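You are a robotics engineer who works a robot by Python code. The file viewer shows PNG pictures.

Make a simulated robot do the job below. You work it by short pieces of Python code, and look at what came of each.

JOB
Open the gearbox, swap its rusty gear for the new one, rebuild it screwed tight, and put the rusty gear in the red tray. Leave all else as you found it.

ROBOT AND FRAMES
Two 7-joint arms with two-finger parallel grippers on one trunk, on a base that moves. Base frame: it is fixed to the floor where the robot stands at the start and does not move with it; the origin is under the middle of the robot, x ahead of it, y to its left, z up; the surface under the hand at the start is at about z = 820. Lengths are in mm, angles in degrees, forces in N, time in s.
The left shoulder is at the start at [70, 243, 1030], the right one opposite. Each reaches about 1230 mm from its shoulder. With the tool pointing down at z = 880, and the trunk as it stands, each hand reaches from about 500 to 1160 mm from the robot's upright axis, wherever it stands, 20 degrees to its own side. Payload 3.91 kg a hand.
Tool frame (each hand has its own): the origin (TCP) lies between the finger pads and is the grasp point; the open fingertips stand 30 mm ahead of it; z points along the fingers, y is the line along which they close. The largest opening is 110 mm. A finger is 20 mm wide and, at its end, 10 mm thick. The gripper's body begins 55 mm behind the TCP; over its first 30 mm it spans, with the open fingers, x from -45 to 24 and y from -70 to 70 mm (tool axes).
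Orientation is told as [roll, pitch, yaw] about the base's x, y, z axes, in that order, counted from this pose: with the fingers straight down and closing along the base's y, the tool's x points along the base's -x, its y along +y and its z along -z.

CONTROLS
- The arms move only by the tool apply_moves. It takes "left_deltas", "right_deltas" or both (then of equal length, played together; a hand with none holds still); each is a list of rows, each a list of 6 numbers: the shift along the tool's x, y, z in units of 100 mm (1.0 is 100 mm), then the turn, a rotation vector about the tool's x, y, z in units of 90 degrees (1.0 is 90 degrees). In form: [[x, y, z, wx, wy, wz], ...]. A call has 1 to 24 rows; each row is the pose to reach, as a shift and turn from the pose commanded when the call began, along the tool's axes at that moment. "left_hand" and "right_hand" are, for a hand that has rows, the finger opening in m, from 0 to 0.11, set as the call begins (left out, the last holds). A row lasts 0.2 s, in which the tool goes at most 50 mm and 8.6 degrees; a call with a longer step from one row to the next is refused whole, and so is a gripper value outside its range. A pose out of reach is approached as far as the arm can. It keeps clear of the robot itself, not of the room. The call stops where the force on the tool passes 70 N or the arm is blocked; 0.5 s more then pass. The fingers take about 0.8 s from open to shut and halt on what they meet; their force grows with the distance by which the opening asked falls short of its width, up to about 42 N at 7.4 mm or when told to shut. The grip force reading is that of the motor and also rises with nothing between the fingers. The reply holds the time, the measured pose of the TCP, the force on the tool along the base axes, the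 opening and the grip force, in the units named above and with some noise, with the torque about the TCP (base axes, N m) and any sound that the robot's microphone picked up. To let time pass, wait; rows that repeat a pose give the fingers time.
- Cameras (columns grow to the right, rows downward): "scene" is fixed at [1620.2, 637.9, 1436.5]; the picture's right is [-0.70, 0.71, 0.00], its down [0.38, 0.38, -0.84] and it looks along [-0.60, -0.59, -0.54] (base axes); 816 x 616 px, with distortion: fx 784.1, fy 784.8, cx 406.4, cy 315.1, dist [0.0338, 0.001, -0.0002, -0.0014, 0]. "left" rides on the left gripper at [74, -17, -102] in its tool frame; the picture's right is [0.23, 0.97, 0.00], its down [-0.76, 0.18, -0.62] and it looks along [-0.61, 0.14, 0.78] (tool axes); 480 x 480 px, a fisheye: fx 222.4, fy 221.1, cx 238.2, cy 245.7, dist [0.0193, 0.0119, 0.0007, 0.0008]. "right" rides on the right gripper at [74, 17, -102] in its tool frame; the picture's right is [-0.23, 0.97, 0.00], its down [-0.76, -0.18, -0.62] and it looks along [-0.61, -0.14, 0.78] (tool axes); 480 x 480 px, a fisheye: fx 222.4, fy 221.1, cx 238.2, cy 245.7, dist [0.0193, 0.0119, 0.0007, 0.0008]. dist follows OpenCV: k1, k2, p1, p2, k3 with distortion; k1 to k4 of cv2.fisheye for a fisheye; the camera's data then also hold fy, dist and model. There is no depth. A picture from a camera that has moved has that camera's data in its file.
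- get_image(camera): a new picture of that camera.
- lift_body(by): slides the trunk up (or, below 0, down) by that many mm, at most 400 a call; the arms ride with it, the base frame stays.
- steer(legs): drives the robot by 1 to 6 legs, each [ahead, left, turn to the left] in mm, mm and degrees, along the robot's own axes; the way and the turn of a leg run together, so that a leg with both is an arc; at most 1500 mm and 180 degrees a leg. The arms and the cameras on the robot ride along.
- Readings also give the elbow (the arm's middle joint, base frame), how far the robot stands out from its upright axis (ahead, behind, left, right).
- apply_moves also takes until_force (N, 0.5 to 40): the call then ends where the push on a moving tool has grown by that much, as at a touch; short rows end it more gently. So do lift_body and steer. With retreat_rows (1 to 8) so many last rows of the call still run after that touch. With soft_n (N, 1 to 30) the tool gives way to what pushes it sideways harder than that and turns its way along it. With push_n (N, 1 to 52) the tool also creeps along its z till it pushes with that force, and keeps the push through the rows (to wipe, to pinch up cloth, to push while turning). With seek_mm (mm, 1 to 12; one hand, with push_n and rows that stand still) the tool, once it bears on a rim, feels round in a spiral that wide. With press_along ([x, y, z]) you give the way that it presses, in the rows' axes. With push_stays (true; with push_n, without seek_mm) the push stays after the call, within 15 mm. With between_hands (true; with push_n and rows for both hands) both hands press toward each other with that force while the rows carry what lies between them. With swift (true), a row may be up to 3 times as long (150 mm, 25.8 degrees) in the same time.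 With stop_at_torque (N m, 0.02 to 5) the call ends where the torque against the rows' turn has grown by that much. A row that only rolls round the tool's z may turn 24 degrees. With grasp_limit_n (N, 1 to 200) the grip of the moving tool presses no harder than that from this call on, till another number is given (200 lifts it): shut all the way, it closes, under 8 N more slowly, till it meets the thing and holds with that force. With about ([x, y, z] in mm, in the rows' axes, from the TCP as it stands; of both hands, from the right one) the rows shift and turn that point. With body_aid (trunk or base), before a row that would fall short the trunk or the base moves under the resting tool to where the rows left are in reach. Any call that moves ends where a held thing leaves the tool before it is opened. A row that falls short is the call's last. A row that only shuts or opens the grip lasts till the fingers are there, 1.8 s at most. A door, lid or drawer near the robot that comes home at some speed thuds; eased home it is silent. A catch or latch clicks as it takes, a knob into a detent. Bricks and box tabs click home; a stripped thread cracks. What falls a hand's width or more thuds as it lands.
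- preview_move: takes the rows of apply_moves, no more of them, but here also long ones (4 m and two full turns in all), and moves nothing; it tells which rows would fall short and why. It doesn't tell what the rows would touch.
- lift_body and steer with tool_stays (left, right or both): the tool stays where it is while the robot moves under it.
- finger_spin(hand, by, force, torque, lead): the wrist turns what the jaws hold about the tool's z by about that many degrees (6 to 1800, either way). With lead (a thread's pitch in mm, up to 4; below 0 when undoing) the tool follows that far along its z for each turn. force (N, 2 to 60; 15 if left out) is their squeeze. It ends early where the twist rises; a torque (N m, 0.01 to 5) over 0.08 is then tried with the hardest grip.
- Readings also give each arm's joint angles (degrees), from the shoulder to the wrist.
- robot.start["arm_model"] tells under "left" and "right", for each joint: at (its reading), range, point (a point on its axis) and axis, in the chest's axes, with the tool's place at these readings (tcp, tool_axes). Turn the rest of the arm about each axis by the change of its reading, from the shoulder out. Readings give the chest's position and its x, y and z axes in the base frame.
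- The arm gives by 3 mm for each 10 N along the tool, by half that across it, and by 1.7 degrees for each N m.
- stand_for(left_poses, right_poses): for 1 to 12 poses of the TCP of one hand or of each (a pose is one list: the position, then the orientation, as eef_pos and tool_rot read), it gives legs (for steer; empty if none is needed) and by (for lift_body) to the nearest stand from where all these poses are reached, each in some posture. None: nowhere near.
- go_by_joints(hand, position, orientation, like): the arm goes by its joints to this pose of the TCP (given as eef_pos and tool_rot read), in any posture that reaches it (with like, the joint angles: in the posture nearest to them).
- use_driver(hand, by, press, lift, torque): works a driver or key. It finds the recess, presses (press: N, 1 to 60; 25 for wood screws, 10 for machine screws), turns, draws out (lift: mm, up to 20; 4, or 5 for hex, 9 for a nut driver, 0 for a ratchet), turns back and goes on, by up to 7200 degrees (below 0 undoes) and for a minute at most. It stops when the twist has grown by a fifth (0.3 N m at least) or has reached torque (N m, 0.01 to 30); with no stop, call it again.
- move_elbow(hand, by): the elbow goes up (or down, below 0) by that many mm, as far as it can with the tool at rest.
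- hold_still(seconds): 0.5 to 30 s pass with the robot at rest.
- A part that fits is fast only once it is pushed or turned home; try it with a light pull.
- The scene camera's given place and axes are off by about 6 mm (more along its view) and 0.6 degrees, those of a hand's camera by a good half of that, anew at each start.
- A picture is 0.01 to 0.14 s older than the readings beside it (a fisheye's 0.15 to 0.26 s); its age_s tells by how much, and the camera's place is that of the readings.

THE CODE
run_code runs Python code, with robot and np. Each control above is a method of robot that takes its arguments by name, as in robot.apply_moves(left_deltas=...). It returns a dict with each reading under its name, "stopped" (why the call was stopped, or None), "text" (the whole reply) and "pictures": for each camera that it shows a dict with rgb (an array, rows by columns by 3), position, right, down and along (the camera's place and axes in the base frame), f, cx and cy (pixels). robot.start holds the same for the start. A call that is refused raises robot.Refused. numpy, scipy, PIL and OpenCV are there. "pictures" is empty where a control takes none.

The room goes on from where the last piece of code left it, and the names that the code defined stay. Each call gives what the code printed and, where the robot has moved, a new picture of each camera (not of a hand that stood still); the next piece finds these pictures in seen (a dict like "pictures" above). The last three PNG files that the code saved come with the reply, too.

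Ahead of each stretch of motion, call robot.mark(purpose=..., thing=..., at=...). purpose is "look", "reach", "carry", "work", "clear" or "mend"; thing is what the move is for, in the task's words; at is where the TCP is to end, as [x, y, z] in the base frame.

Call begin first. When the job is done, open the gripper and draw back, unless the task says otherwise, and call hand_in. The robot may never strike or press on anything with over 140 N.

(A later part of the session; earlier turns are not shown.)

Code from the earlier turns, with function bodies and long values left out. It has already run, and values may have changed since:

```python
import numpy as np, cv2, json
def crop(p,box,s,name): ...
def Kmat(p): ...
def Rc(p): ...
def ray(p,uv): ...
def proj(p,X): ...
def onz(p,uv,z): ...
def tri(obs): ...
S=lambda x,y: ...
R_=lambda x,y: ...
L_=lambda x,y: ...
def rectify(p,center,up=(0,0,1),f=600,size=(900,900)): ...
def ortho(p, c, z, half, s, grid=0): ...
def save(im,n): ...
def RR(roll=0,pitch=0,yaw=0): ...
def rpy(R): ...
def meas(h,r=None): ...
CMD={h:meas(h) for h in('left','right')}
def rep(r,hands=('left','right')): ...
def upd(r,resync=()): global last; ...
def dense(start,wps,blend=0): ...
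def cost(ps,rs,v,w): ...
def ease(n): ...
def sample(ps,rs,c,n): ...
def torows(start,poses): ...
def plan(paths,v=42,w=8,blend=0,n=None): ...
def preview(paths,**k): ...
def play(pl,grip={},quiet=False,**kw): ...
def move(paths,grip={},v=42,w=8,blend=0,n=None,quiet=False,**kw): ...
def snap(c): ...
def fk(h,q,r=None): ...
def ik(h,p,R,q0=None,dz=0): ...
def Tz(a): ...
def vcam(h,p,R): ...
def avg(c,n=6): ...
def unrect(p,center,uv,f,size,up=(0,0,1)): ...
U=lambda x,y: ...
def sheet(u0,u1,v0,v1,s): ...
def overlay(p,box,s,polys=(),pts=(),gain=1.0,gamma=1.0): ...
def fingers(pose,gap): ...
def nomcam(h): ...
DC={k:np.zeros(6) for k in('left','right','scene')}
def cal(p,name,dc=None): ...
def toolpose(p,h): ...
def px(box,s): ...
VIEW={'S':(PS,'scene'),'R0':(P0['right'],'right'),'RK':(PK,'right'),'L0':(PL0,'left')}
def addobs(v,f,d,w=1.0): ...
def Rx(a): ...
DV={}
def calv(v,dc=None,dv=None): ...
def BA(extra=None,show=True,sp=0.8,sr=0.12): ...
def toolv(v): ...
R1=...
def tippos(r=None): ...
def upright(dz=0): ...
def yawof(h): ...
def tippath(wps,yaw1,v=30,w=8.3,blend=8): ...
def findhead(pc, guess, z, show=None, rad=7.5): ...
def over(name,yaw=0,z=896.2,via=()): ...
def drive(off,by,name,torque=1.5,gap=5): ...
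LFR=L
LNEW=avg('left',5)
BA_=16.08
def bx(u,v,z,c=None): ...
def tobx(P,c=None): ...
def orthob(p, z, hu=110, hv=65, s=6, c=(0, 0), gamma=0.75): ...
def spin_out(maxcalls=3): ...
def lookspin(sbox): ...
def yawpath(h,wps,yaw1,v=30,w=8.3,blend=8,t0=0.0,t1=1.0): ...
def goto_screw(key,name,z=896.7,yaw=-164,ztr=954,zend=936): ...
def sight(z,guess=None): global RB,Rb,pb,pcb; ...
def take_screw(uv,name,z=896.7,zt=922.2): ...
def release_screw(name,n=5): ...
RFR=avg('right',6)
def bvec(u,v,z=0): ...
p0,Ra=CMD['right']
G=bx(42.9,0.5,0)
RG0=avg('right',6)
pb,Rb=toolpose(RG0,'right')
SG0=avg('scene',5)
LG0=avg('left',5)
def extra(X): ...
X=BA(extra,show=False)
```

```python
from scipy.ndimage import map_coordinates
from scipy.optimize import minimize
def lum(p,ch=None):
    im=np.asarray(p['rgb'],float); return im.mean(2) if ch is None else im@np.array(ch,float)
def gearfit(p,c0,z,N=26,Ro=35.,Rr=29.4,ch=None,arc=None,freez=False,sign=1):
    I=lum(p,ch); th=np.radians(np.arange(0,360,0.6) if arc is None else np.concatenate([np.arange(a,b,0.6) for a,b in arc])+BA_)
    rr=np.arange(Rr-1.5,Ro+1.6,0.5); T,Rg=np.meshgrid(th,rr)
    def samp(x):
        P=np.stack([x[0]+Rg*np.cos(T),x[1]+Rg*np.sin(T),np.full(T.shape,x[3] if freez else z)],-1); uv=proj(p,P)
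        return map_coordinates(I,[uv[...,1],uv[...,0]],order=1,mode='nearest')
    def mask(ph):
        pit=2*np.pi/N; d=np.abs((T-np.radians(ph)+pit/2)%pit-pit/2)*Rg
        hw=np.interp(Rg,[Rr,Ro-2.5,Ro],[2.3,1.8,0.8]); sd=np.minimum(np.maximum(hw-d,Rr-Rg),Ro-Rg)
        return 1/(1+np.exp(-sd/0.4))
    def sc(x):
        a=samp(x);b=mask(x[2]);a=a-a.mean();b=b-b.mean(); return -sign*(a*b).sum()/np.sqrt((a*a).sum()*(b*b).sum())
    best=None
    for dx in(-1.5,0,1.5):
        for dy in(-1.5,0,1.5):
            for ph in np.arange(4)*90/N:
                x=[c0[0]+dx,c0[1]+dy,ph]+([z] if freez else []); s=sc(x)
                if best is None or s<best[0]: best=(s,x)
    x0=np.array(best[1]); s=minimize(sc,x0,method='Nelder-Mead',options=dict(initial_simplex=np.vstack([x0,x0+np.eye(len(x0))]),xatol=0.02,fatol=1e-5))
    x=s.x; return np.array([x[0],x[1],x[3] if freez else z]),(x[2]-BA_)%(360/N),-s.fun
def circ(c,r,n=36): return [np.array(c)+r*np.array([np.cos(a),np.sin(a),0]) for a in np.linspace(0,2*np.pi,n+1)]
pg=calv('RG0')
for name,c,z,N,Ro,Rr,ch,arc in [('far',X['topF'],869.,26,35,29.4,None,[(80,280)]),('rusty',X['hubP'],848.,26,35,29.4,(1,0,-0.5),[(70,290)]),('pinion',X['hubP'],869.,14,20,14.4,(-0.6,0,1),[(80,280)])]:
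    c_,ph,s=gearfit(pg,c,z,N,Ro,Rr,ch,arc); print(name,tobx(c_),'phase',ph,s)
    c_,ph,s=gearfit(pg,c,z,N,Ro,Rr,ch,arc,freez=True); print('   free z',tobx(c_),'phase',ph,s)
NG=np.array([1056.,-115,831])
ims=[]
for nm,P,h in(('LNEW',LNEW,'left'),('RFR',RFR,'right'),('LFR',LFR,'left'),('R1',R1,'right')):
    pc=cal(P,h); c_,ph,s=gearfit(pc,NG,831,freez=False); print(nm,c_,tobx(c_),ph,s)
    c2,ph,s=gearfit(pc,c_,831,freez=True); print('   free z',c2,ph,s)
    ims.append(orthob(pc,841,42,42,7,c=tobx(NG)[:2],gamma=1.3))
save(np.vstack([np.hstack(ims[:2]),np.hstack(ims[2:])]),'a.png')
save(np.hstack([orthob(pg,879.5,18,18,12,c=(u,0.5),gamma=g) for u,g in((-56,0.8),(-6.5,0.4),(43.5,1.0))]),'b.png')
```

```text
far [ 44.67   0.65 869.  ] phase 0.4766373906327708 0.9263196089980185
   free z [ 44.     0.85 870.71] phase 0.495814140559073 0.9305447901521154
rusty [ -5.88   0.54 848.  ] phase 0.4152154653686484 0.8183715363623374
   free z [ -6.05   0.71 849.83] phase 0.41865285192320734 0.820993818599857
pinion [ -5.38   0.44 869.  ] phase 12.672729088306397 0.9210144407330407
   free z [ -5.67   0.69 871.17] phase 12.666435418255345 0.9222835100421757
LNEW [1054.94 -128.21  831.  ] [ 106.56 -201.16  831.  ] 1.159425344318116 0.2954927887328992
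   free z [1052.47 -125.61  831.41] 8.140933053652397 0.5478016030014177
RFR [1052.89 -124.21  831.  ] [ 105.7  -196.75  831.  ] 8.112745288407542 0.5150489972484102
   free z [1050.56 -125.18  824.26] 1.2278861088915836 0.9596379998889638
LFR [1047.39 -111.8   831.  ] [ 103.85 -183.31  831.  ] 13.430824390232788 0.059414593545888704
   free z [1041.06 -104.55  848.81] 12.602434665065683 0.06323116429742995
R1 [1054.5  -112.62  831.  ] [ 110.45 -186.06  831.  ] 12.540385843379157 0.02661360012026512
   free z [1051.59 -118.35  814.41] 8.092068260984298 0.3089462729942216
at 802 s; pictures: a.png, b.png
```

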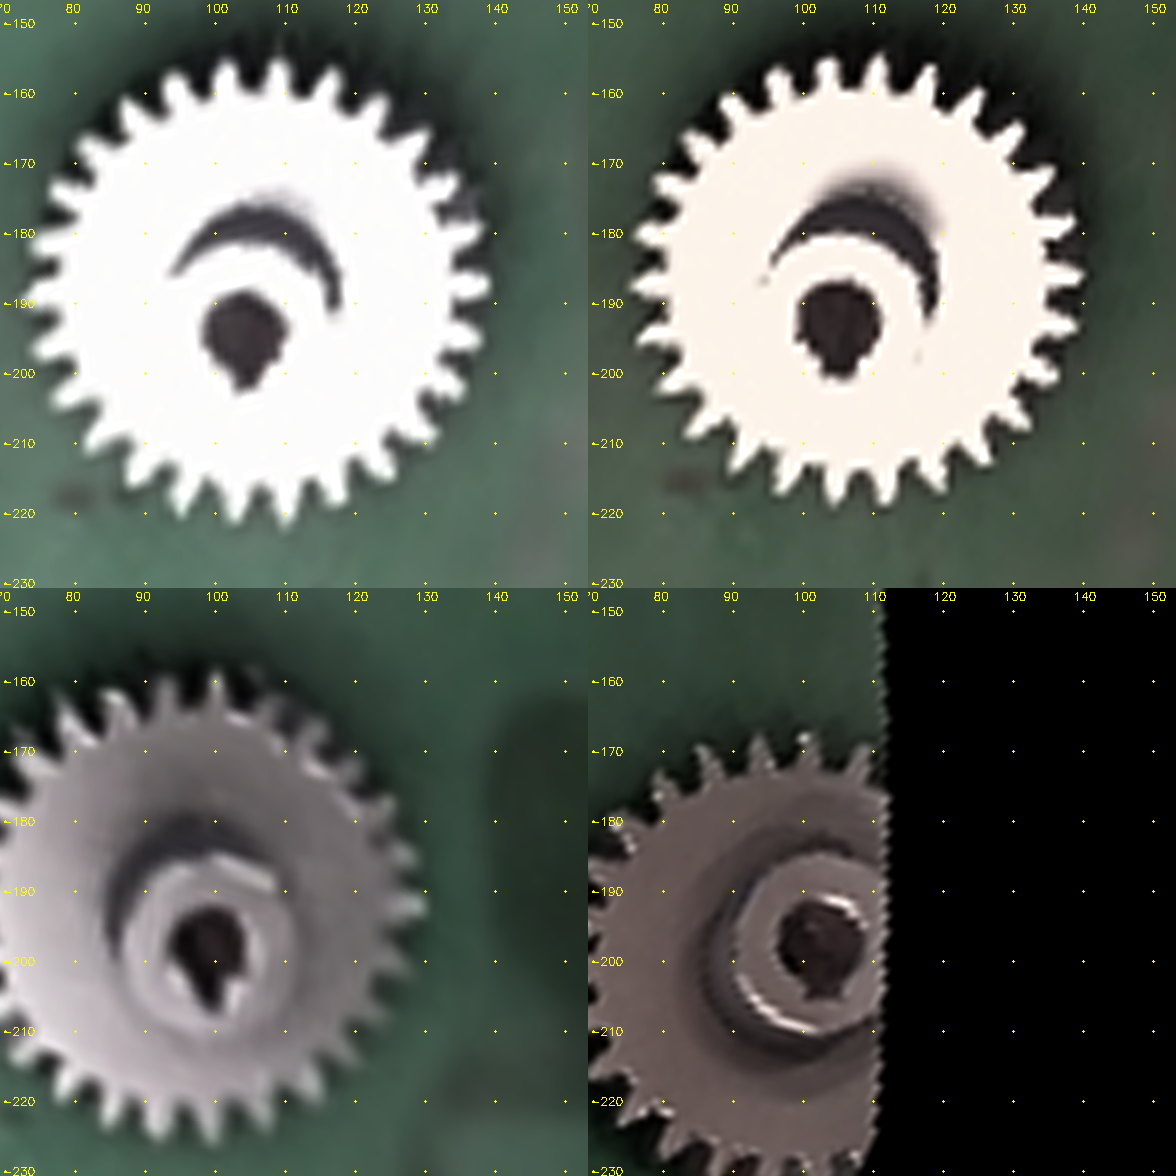

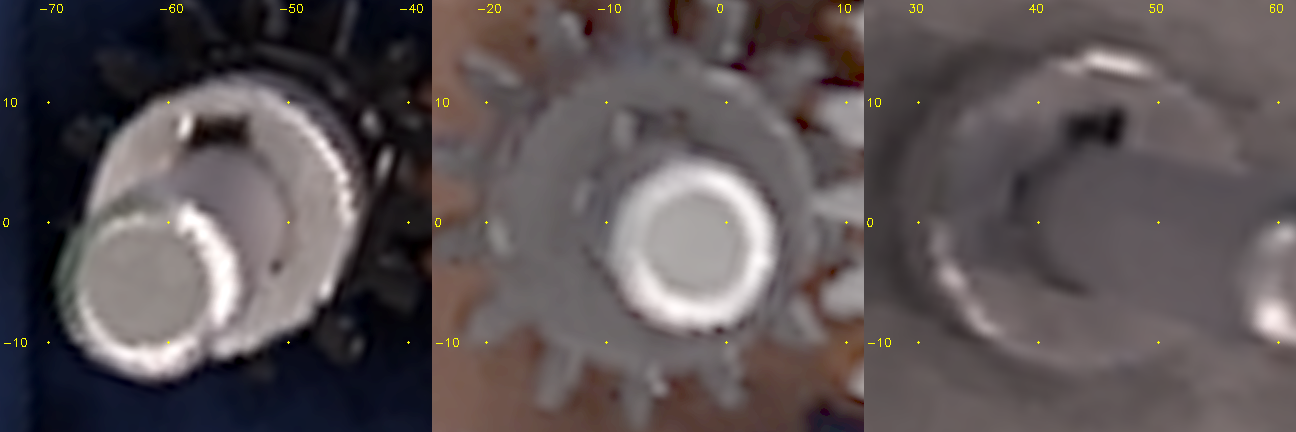

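```python
p0,Ra=CMD['right']; tv=toolv('RG0')[0]; d=bx(43.7,1.0,902)-tv; print(d)
tgt=p0+d
r=move({'right':[(tgt+[0,0,25],Ra),(tgt,Ra)]},v=16,blend=5,grip={'right':34})
RG1=avg('right',4); pb,Rb=toolpose(RG1,'right'); pc=cal(RG1,'right'); print(tobx(pb),rpy(Rb))
c_,ph,s=gearfit(pc,pb,870,arc=[(110,250)]); print(tobx(c_),ph,s)
ax=pb+Rb@[0,0,pb[2]-880]
save(overlay(pc,(170,150,300,290),7,[circ(ax,12),circ(pb+Rb@[0,0,pb[2]-870],35),circ(pb+Rb@[0,0,pb[2]-916],6)],gamma=0.8),'a.png')
```

```text
[  1.48  -0.15 -49.75]
t 802.9 stopped: None
  right pos [937.7, 49.6, 901.7] rot [-0.1, 0.2, 15.9] F [-0.2, 0.5, -0.3] M [-0.01, -0.03, -0.01] gap 33.6 grip 0.2 q [92.2, 13.4, -85.0, 67.3, -90.5, 95.7, -142.0]
  > right joints allow a turn about the tool's z of: [310.0, -20.0]
[ 42.08   2.9  902.63] [-0.03  0.22 15.94]
[ 41.66   1.61 870.  ] 0.5144554073653573 0.8705047416951361
at 803 s; pictures: scene, right, a.png
```

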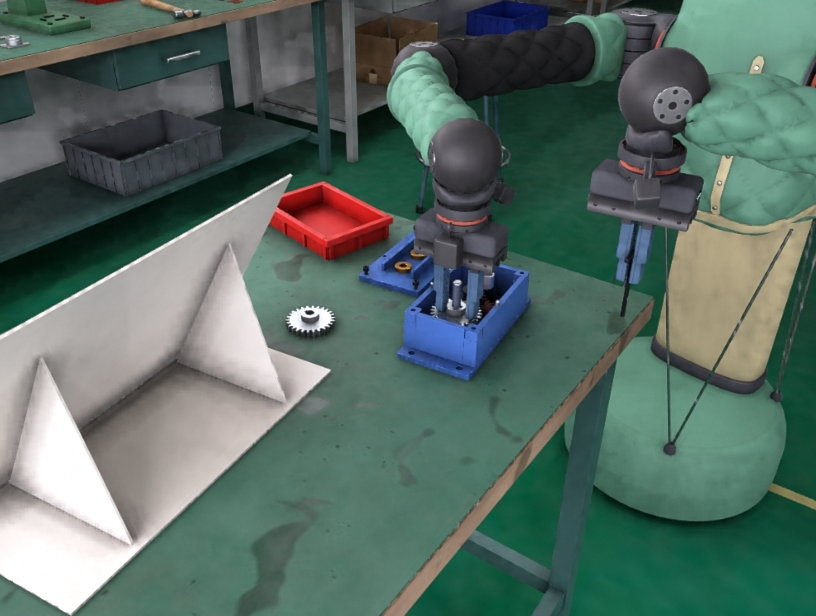

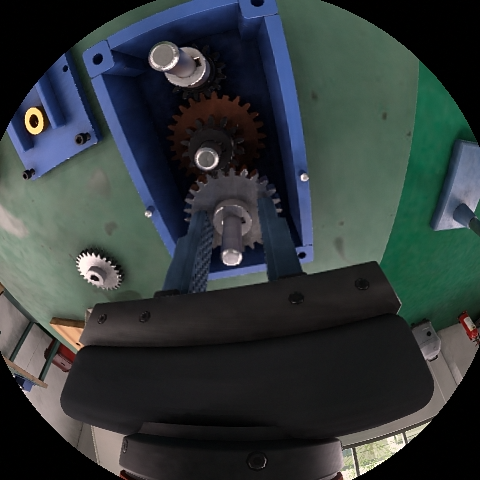

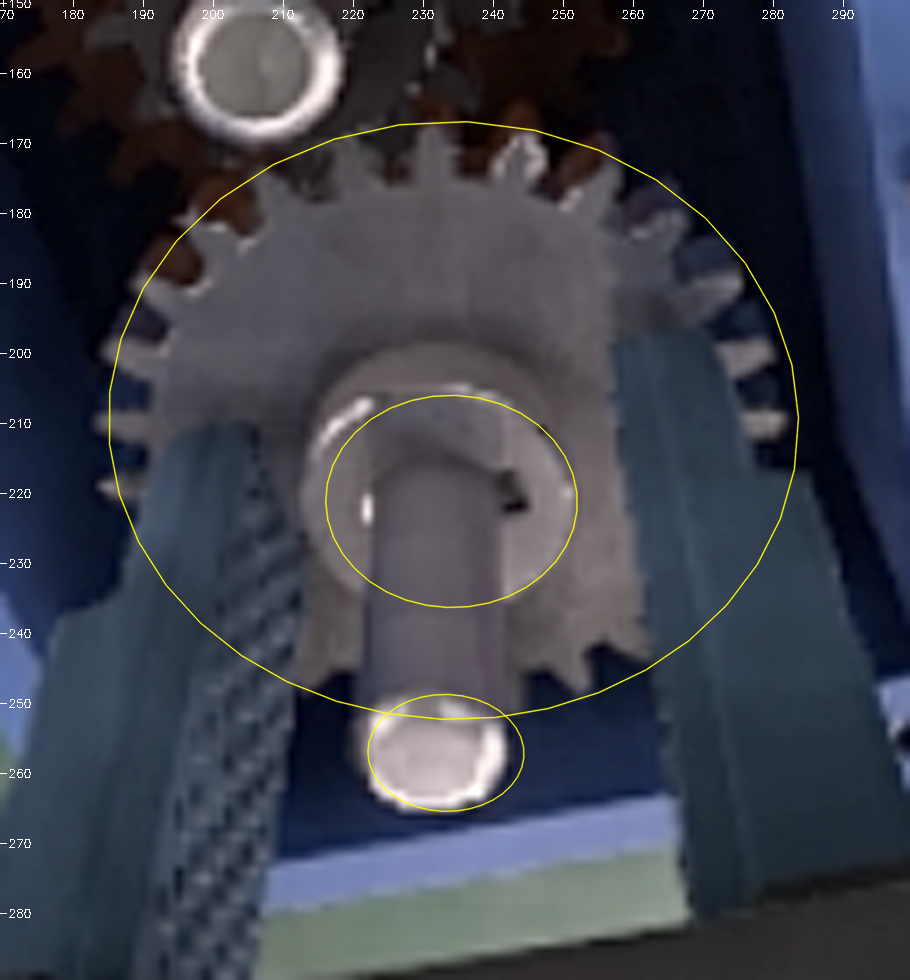

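```python
p0,Ra=CMD['right']; p0=p0+bvec(-0.1,-1.2,-0.4)
r=play({'right':[(p0,Ra)]*3},grip={'right':0}); print(r['right_mean force'])
RG2=avg('right',4); FAR_CMD=CMD['right']; pb,Rb=toolpose(RG2,'right'); print(tobx(pb),rpy(Rb))
robot.mark(purpose='carry',thing='far gear, set aside',at=list(map(float,bx(60,-115,863))))
r=play({'right':[(p0+[0,0,z],Ra) for z in(2,5,8,11,14,17,20)]},until_force=10)
RG3=avg('right',4); S3=avg('scene',3)
save(np.hstack([overlay(RG2,(170,130,300,290),5,gamma=0.7),overlay(RG3,(170,130,300,290),5,gamma=0.7)]),'a.png')
save(overlay(S3,(395,230,540,345),7,gamma=0.7),'b.png')
```

```text
t 803.6 stopped: None
  right pos [937.4, 48.0, 900.4] rot [-0.1, 0.0, 15.9] F [0.5, -1.1, 1.8] M [-0.06, -0.05, -0.01] gap 25.4 grip 42.3 q [92.1, 13.6, -85.0, 67.6, -90.7, 95.4, -141.9]
  > right joints allow a turn about the tool's z of: [310.0, -20.0]
[1.26, -0.58, 0.67]
[ 43.35   1.43 901.93] [-0.04 -0.09 16.01]
t 805.4 stopped: None
  right pos [940.1, 49.9, 922.0] rot [0.0, 0.1, 15.9] F [0.2, -0.3, -3.2] M [0.01, 0.01, -0.01] gap 25.4 grip 41.8 q [93.3, 13.3, -84.4, 66.9, -90.0, 96.6, -142.2]
  > right joints allow a turn about the tool's z of: [310.0, -20.0]
at 805 s; pictures: scene, right, a.png, b.png
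```

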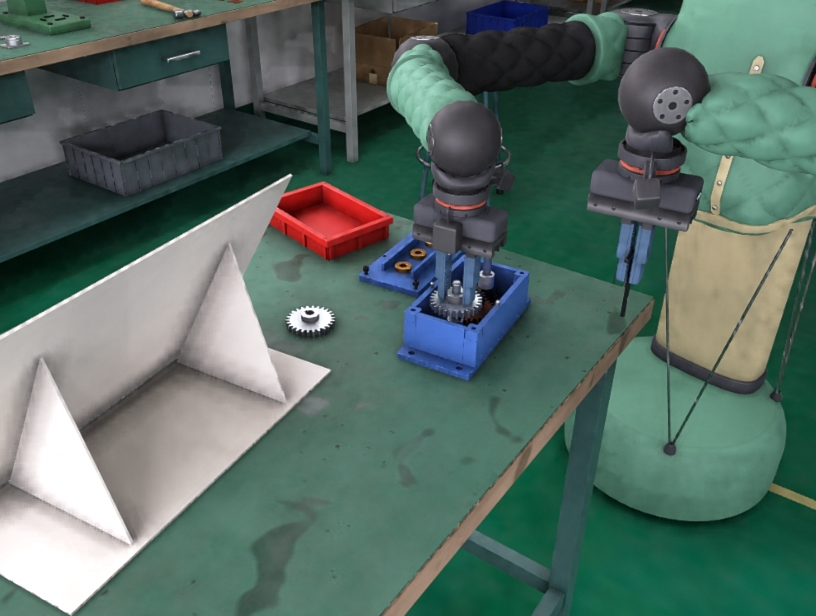

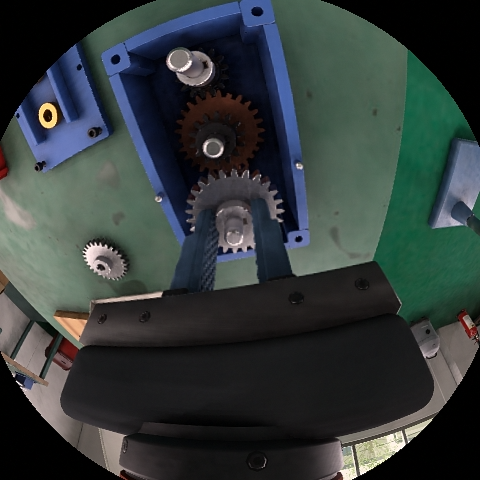

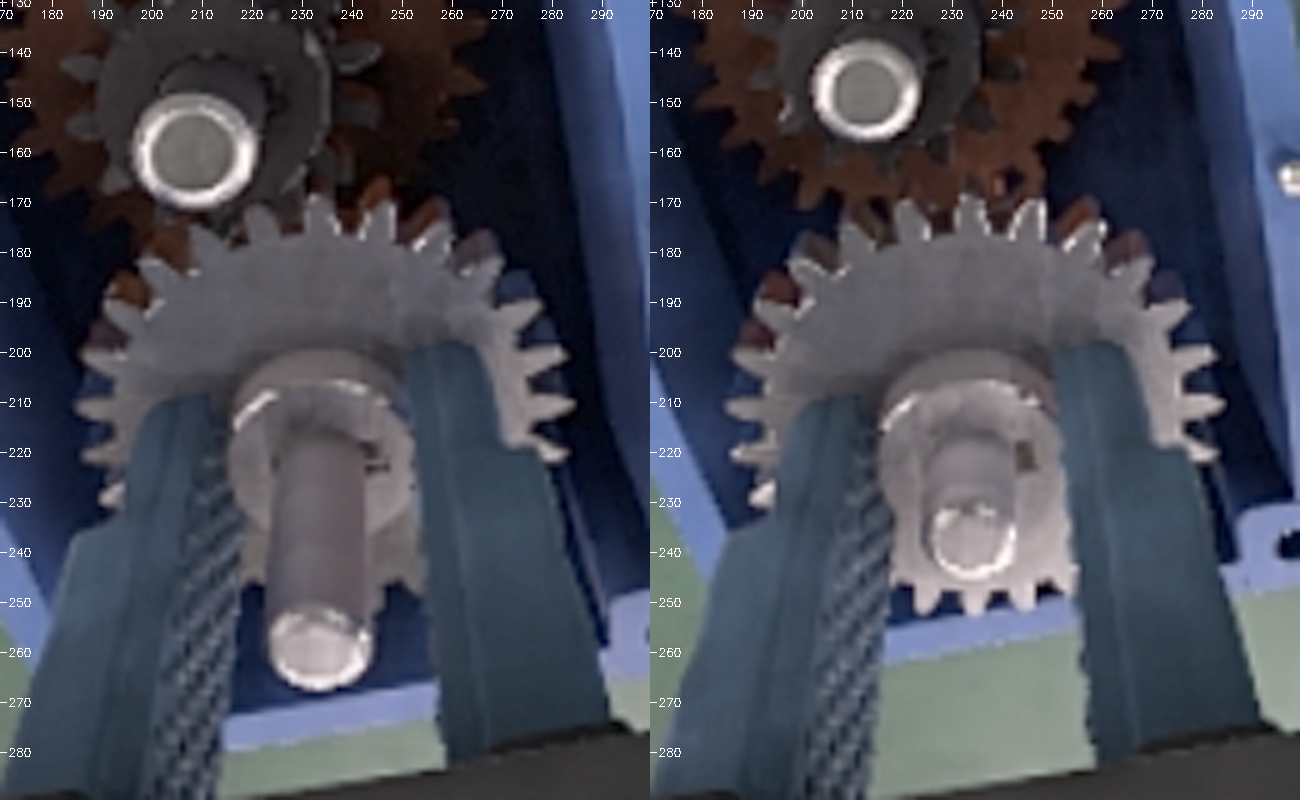

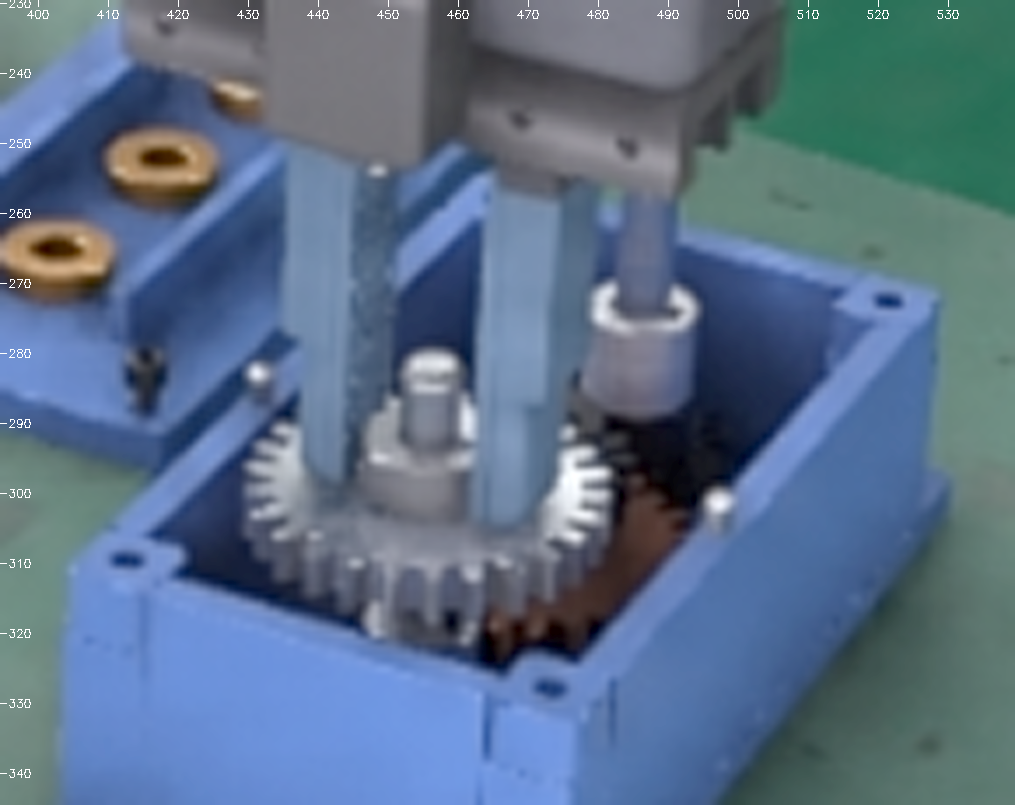

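```python
def carry_down(dest,ztop,zpre,n=10,step=1.3,f=3.5,R=None,v=30):
    p0,Ra=CMD['right']; R=Ra if R is None else R
    r=move({'right':[((p0[0],p0[1],ztop),Ra),((dest[0],dest[1],ztop),R),((dest[0],dest[1],zpre),R)]},v=v,blend=14)
    if r['stopped']: return r
    p0,Ra=CMD['right']
    return play({'right':[(p0-[0,0,step*(i+1)],Ra) for i in range(n)]},until_force=f)
p0,Ra=CMD['right']
r=play({'right':[(p0+[0,0,z],Ra) for z in np.arange(5,43,5)]},until_force=8)
RG4=avg('right',3)
if not r['stopped']:
    r=carry_down(bx(60,-115,0),982,870)
RG5=avg('right',4); pb,Rb=toolpose(RG5,'right'); print(tobx(pb),rpy(Rb)); S3=avg('scene',4); LA=avg('left',5)
save(overlay(S3,(330,230,540,385),5,gamma=0.7),'b.png')
save(overlay(LA,(340,130,465,300),6,gamma=0.7),'c.png')
save(np.hstack([overlay(RG4,(170,130,300,290),5,gamma=0.7),overlay(RG5,(170,130,300,290),5,gamma=0.7)]),'a.png')
```

```text
t 807.4 stopped: None
  right pos [940.1, 47.1, 962.6] rot [0.0, 0.0, 15.9] F [-0.8, -0.1, -3.0] M [0.0, -0.01, 0.02] gap 25.4 grip 42.0 q [95.4, 13.1, -83.5, 66.2, -88.7, 98.7, -142.5]
  > right joints allow a turn about the tool's z of: [310.0, -20.0]
t 809.7 stopped: None
  right pos [984.7, -58.0, 869.5] rot [0.0, 0.1, 15.9] F [0.2, 0.0, -2.7] M [0.0, -0.01, -0.01] gap 25.4 grip 42.1 q [90.5, 19.1, -85.6, 63.9, -92.0, 93.8, -151.1]
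  > right joints allow a turn about the tool's z of: [320.0, -10.0]
t 812.3 stopped: stopped in row 10 (right hand): the force on the tool changed by as much as was asked; the commanded pose now lies on the row's line, as far along as the tool got
  right pos [985.9, -58.0, 860.0] rot [0.1, 0.0, 15.9] F [-1.0, 0.2, -0.5] M [0.11, -0.04, 0.0] gap 25.4 grip 41.9 q [89.9, 18.9, -85.7, 63.7, -92.3, 93.2, -151.2]
  > right joints allow a turn about the tool's z of: [320.0, -10.0]
  > stopped in row 10 (right hand): the force on the tool changed by as much as was asked; the commanded pose now lies on the row's line, as far along as the tool got
[  59.91 -113.17  861.29] [-0.03 -0.06 15.99]
at 812 s; pictures: scene, right, b.png, c.png, a.png
```

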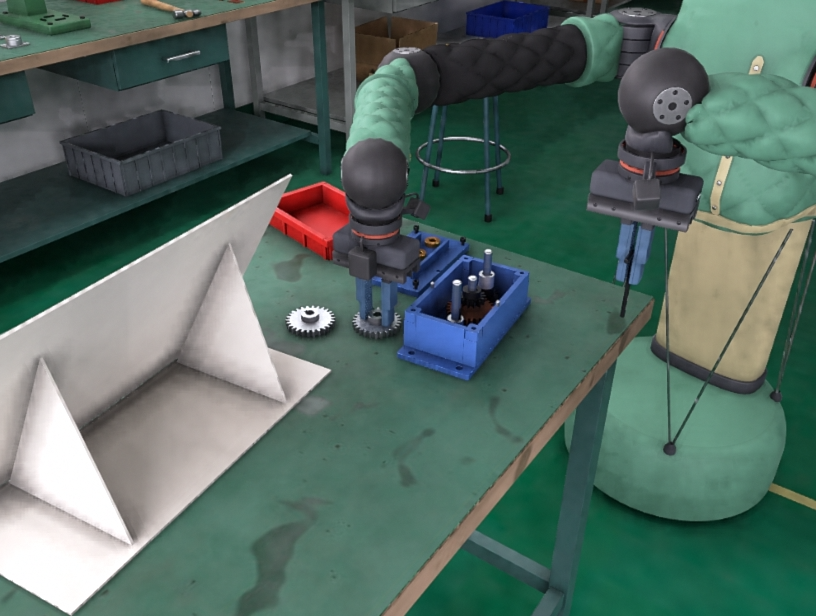

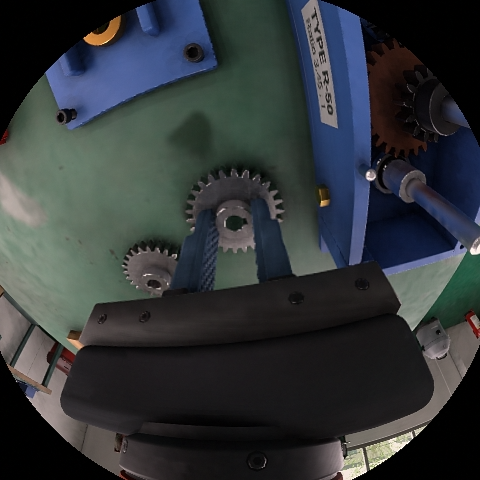

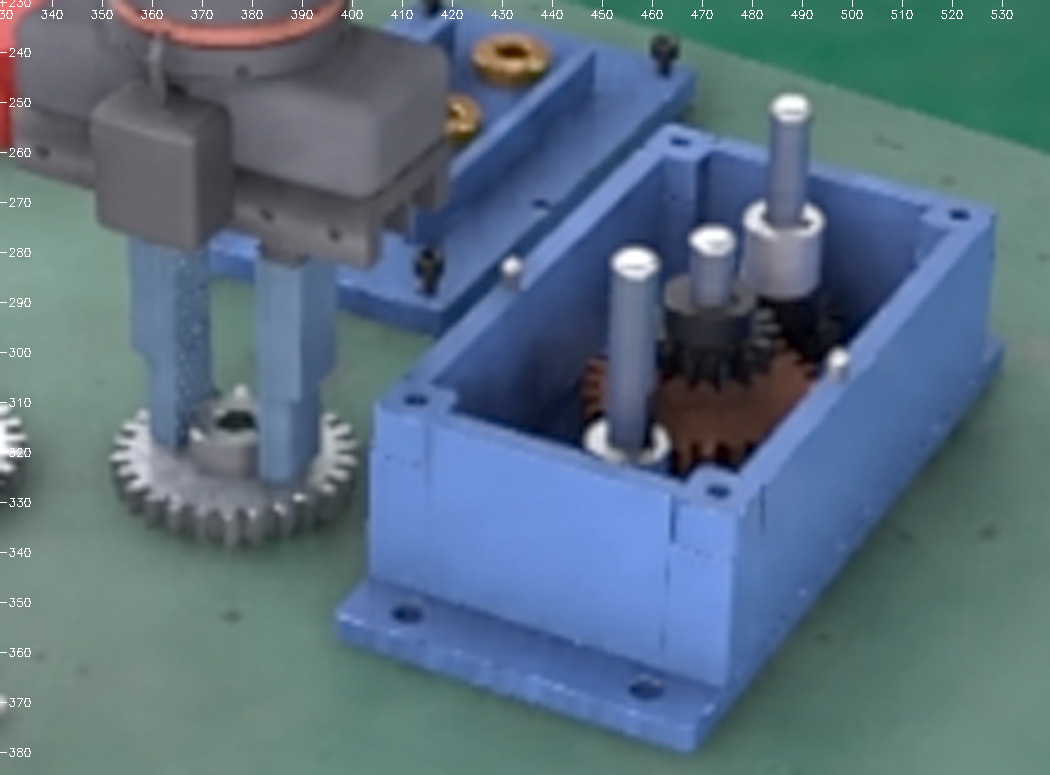

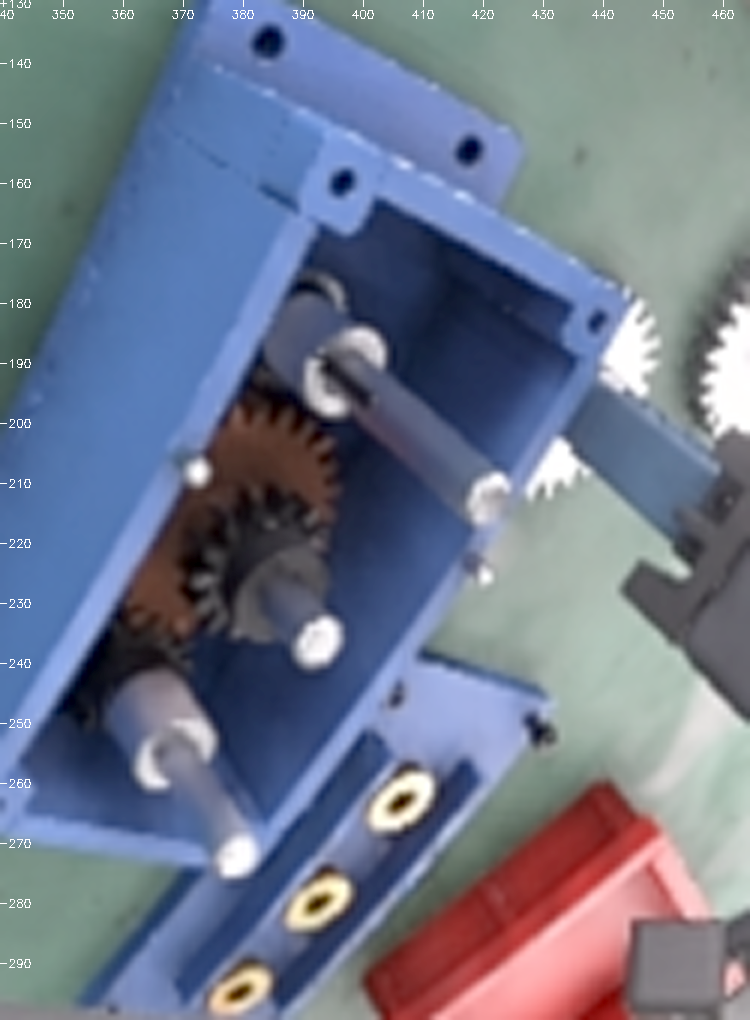

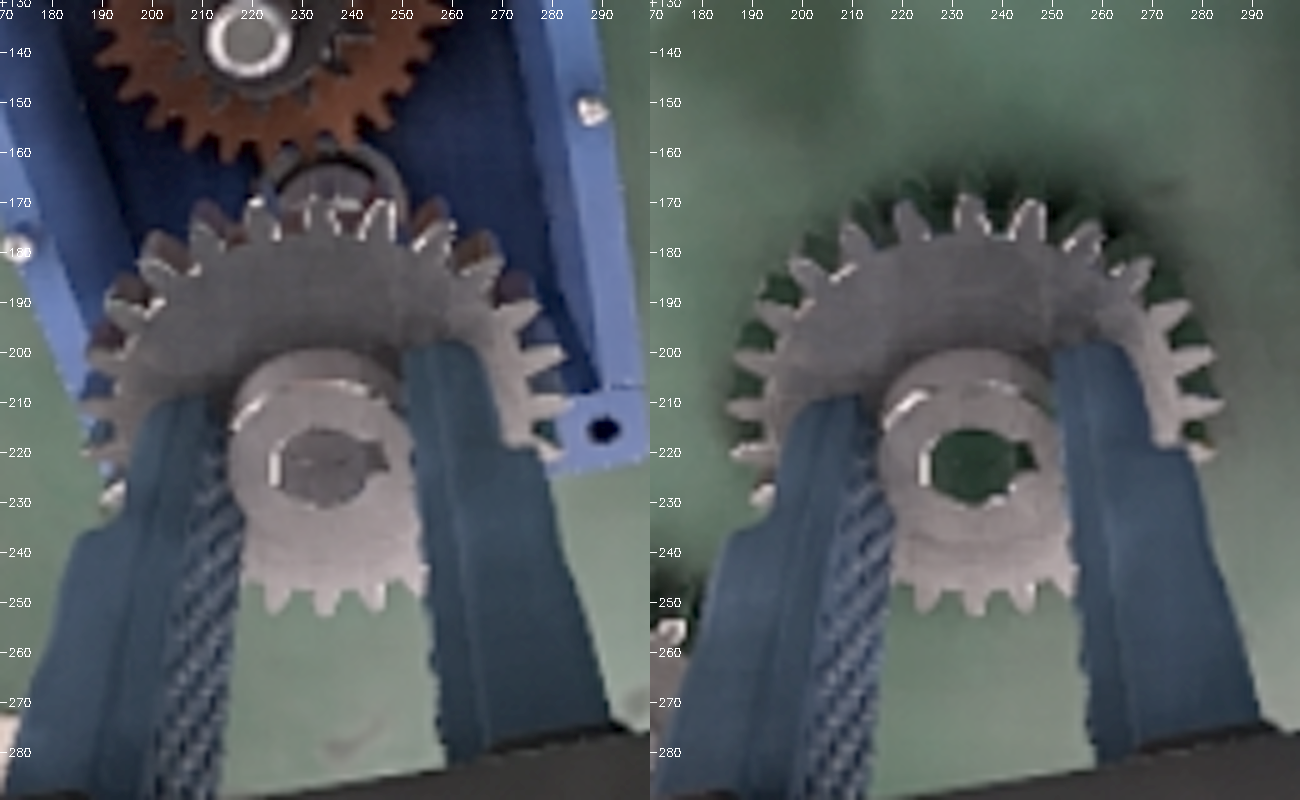

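```python
def letgo(g=36):
    r=play({'right':[CMD['right']]*2},grip={'right':g},quiet=True); return r
def hop(dest,zend,yaw=16.0,ztr=958,grip={},v=35):
    p0,Ra=CMD['right']
    return play({'right':yawpath('right',[(p0[0],p0[1],ztr),(dest[0],dest[1],ztr),(dest[0],dest[1],zend)],yaw,v=v,blend=14,t0=0.1,t1=0.92)},grip=grip)
FAR_SET=CMD['right']
robot.mark(purpose='clear',thing='far gear',at=list(map(float,bx(60,-115,900))))
letgo(35)
robot.mark(purpose='reach',thing='middle pinion (lies on the rusty gear)',at=list(map(float,bx(-6.5,0.5,902))))
r=hop(bx(-6.5,0.0,0),925)
RP0=avg('right',5); pb,Rb=toolpose(RP0,'right'); pc=cal(RP0,'right'); print(tobx(pb),rpy(Rb))
c_,ph,s=gearfit(pc,bx(-6.5,0.5,0),870.4,14,20,14.4,(-0.6,0,1),[(90,270)]); print('pinion',tobx(c_),ph,s)
c_,ph,s=gearfit(pc,bx(-6.5,0.5,0),850.4,26,35,29.4,(1,0,-0.5),[(100,260)]); print('rusty',tobx(c_),ph,s)
ax=lambda z:pb+Rb@[0,0,pb[2]-z]
save(overlay(pc,(170,130,300,290),7,[circ(ax(880.4),13),circ(ax(898.5),6)],gamma=0.55),'a.png')
```

```text
t 815.4 stopped: None
  right pos [888.2, 35.2, 920.7] rot [-0.2, 0.1, 16.4] F [-0.3, -0.4, -0.4] M [0.0, 0.0, -0.01] gap 35.2 grip 0.1 q [92.8, 18.1, -83.9, 77.6, -89.5, 97.2, -136.7]
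  > right joints allow a turn about the tool's z of: [310.0, -30.0]
[ -6.73   2.52 922.27] [-0.22  0.07 16.44]
pinion [ -5.67   0.57 870.4 ] 11.453628008711233 0.8184335273883417
rusty [ -5.18   0.9  850.4 ] 0.14861003585766142 0.49740030911892474
at 815 s; pictures: scene, right, a.png
```

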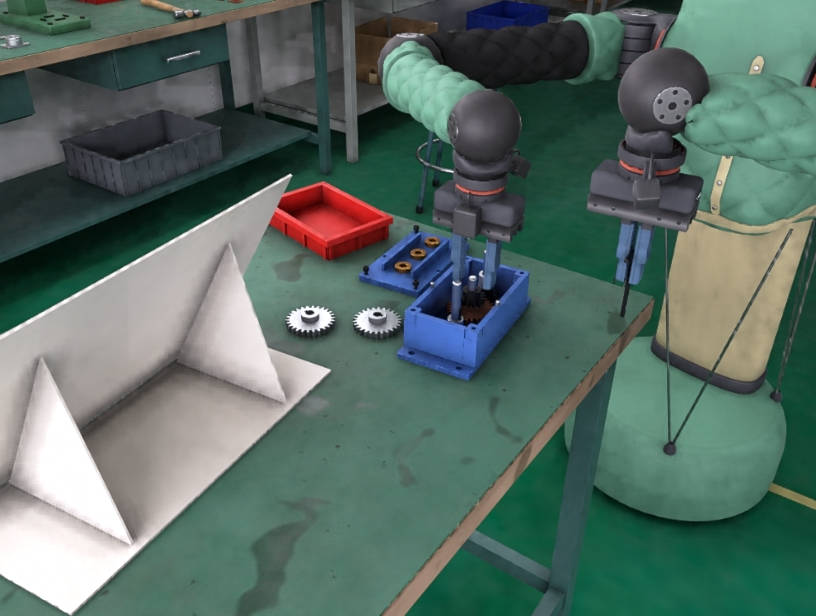

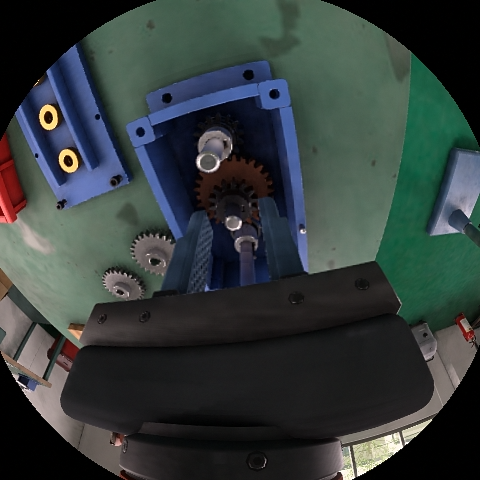

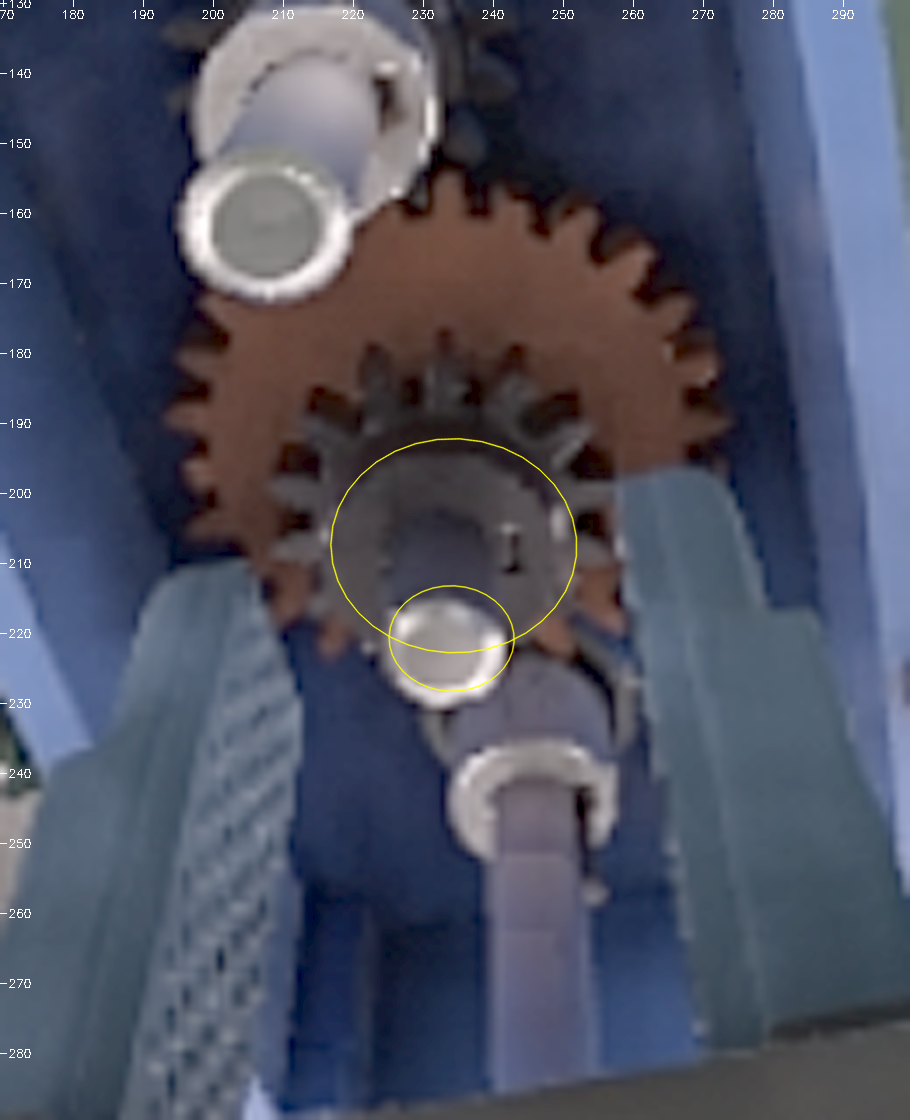

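```python
h=onz(pc,(232.8,222.6),898.5); d=h-ax(898.5); print(tobx(h),d)
p0,Ra=CMD['right']; Rn=RR(0.1,0,15.7); tgt=p0+[d[0],d[1]-0.2,902-pb[2]]
r=move({'right':[(tgt+[0,0,10],Rn),(tgt,Rn)]},v=12,blend=3,quiet=True)
r=play({'right':[CMD['right']]*3},grip={'right':0}); print(r['right_mean force'])
RP1=avg('right',4); PIN_CMD=CMD['right']; pb,Rb=toolpose(RP1,'right'); print(tobx(pb),rpy(Rb))
if 20<r['right_finger_gap']<28 and np.linalg.norm(r['right_wrist_force'])<8:
    robot.mark(purpose='carry',thing='middle pinion, set aside',at=list(map(float,bx(-8,-100,862))))
    p0,Ra=CMD['right']
    r=play({'right':[(p0+[0,0,z],Ra) for z in(2,5,8,12,16,20,25,30,35,40,45)]},until_force=6)
RP2=avg('right',4); S3=avg('scene',3)
save(np.hstack([overlay(RP1,(170,130,300,290),5,gamma=0.55),overlay(RP2,(170,130,300,290),5,gamma=0.55)]),'a.png')
save(overlay(S3,(395,210,540,345),7,gamma=0.7),'b.png')
```

```text
[ -5.6   1.3 898.5] [ 1.42 -0.76 -0.  ]
t 817.1 stopped: None
  right pos [890.4, 33.7, 902.7] rot [-0.1, 0.2, 15.9] F [-0.4, -0.4, 0.8] M [0.01, 0.02, 0.01] gap 24.5 grip 42.1 q [91.8, 18.2, -84.4, 77.7, -90.2, 96.1, -136.4]
  > right joints allow a turn about the tool's z of: [310.0, -30.0]
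[-0.38, -0.29, 0.95]
[ -6.6    1.86 903.6 ] [-0.15 -0.05 15.92]
t 819.7 stopped: None
  right pos [891.6, 33.4, 949.4] rot [-0.1, 0.0, 16.0] F [-0.3, 0.5, -0.7] M [0.02, 0.02, 0.03] gap 24.5 grip 41.6 q [94.2, 17.9, -83.1, 76.7, -88.6, 98.5, -136.8]
  > right joints allow a turn about the tool's z of: [310.0, -30.0]
at 820 s; pictures: scene, right, a.png, b.png
```

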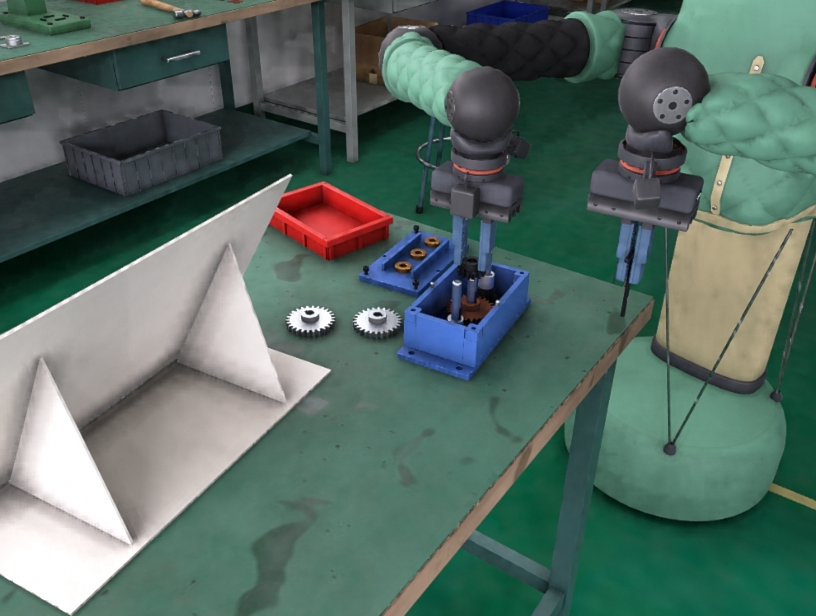

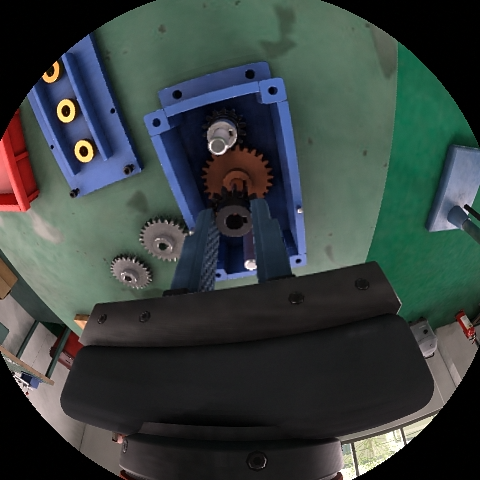

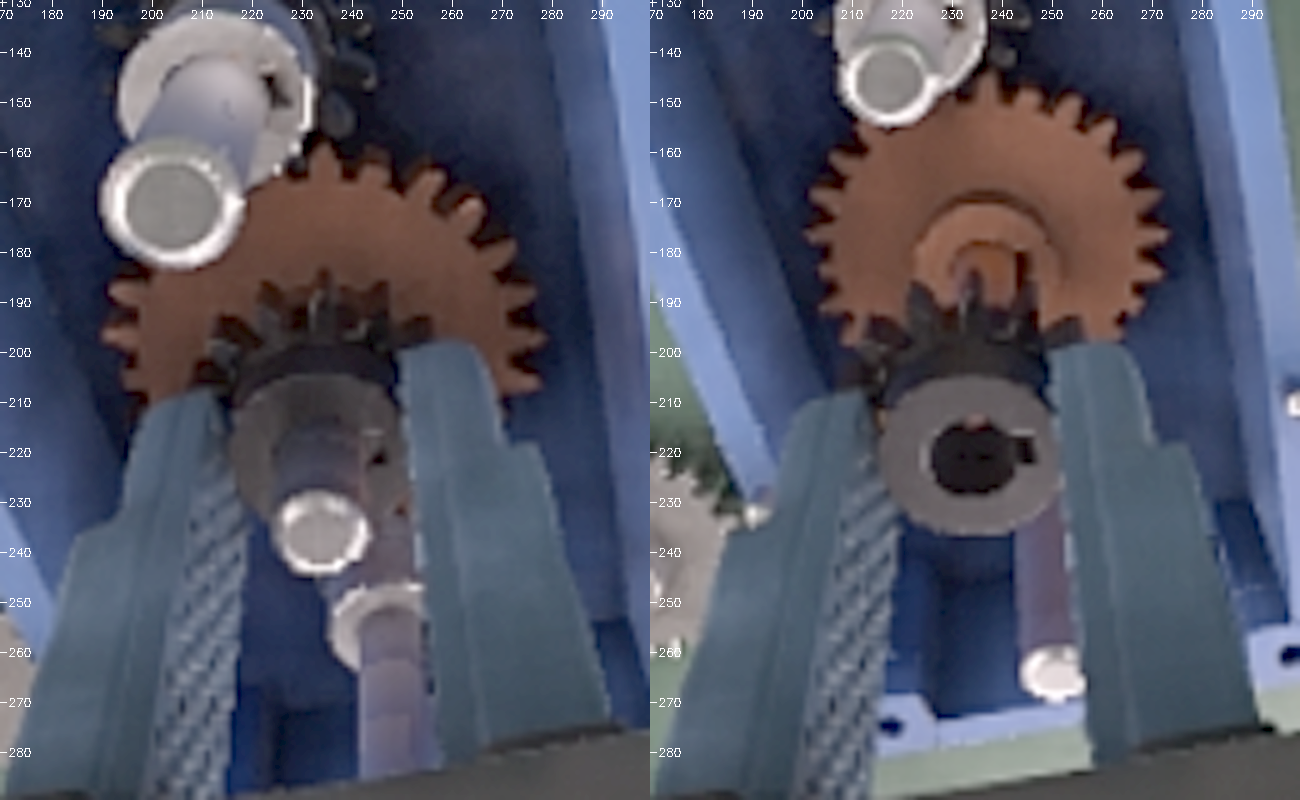

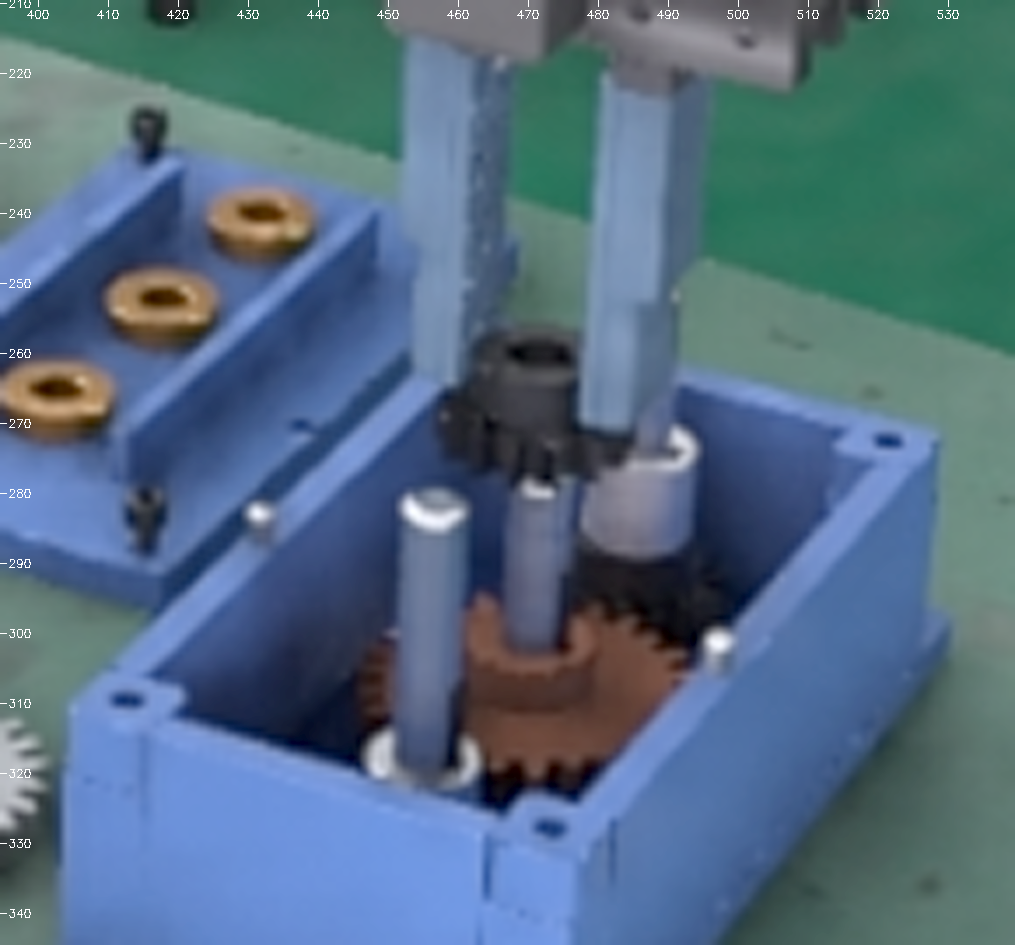

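```python
r=carry_down(bx(-4,-105,0),958,868,n=9,step=1.2,f=2.5)
RP3=avg('right',3); pb,Rb=toolpose(RP3,'right'); print(tobx(pb),rpy(Rb)); PIN_SET=CMD['right']
if pb[2]<865.5:
    robot.mark(purpose='clear',thing='middle pinion',at=list(map(float,bx(-4,-105,900))))
    letgo(35)
    robot.mark(purpose='reach',thing='rusty gear',at=list(map(float,bx(-6.5,0.5,882))))
    r=hop(bx(-6.0,0.0,0),905,ztr=950,yaw=15.8)
    RR0=avg('right',5); pb,Rb=toolpose(RR0,'right'); pc=cal(RR0,'right'); print(tobx(pb),rpy(Rb))
    c_,ph,s=gearfit(pc,bx(-6.5,0.5,0),850.4,26,35,29.4,(1,0,-0.5),[(100,260)]); print('rusty',tobx(c_),ph,s)
    save(overlay(pc,(170,130,300,290),7,[circ(ax(860.4),13),circ(ax(898.5),6)],gamma=0.55),'a.png')
    LA=avg('left',5); save(overlay(LA,(340,160,430,290),8,gamma=0.6),'c.png')
```

```text
t 821.7 stopped: None
  right pos [919.9, -68.8, 868.7] rot [-0.1, 0.0, 16.0] F [1.1, 0.5, -1.0] M [0.0, -0.04, -0.02] gap 24.5 grip 42.5 q [89.6, 25.2, -84.7, 77.7, -92.0, 94.5, -143.5]
  > right joints allow a turn about the tool's z of: [310.0, -20.0]
t 823.5 stopped: stopped in row 7 (right hand): the force on the tool changed by as much as was asked; the commanded pose now lies on the row's line, as far along as the tool got
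  right pos [923.0, -66.3, 862.3] rot [-0.1, 0.0, 16.0] F [0.3, -0.2, -1.2] M [-0.02, 0.03, -0.04] gap 24.5 grip 42.3 q [89.3, 25.0, -84.9, 77.4, -92.3, 94.2, -143.6]
  > right joints allow a turn about the tool's z of: [320.0, -20.0]
  > stopped in row 7 (right hand): the force on the tool changed by as much as was asked; the commanded pose now lies on the row's line, as far along as the tool got
[  -4.42 -104.11  862.39] [-0.13 -0.2  15.9 ]
t 826.4 stopped: None
  right pos [890.5, 35.6, 903.4] rot [-0.2, 0.1, 16.0] F [-0.4, -0.1, -0.3] M [-0.03, 0.02, -0.02] gap 34.7 grip 0.1 q [91.4, 18.2, -83.8, 77.8, -90.7, 96.6, -136.2]
  > right joints allow a turn about the tool's z of: [310.0, -30.0]
[ -8.06   2.07 902.55] [-0.3   0.03 15.92]
rusty [ -6.72   1.81 850.4 ] 0.05187246695226477 0.6228784516449021
at 826 s; pictures: scene, right, a.png, c.png
```

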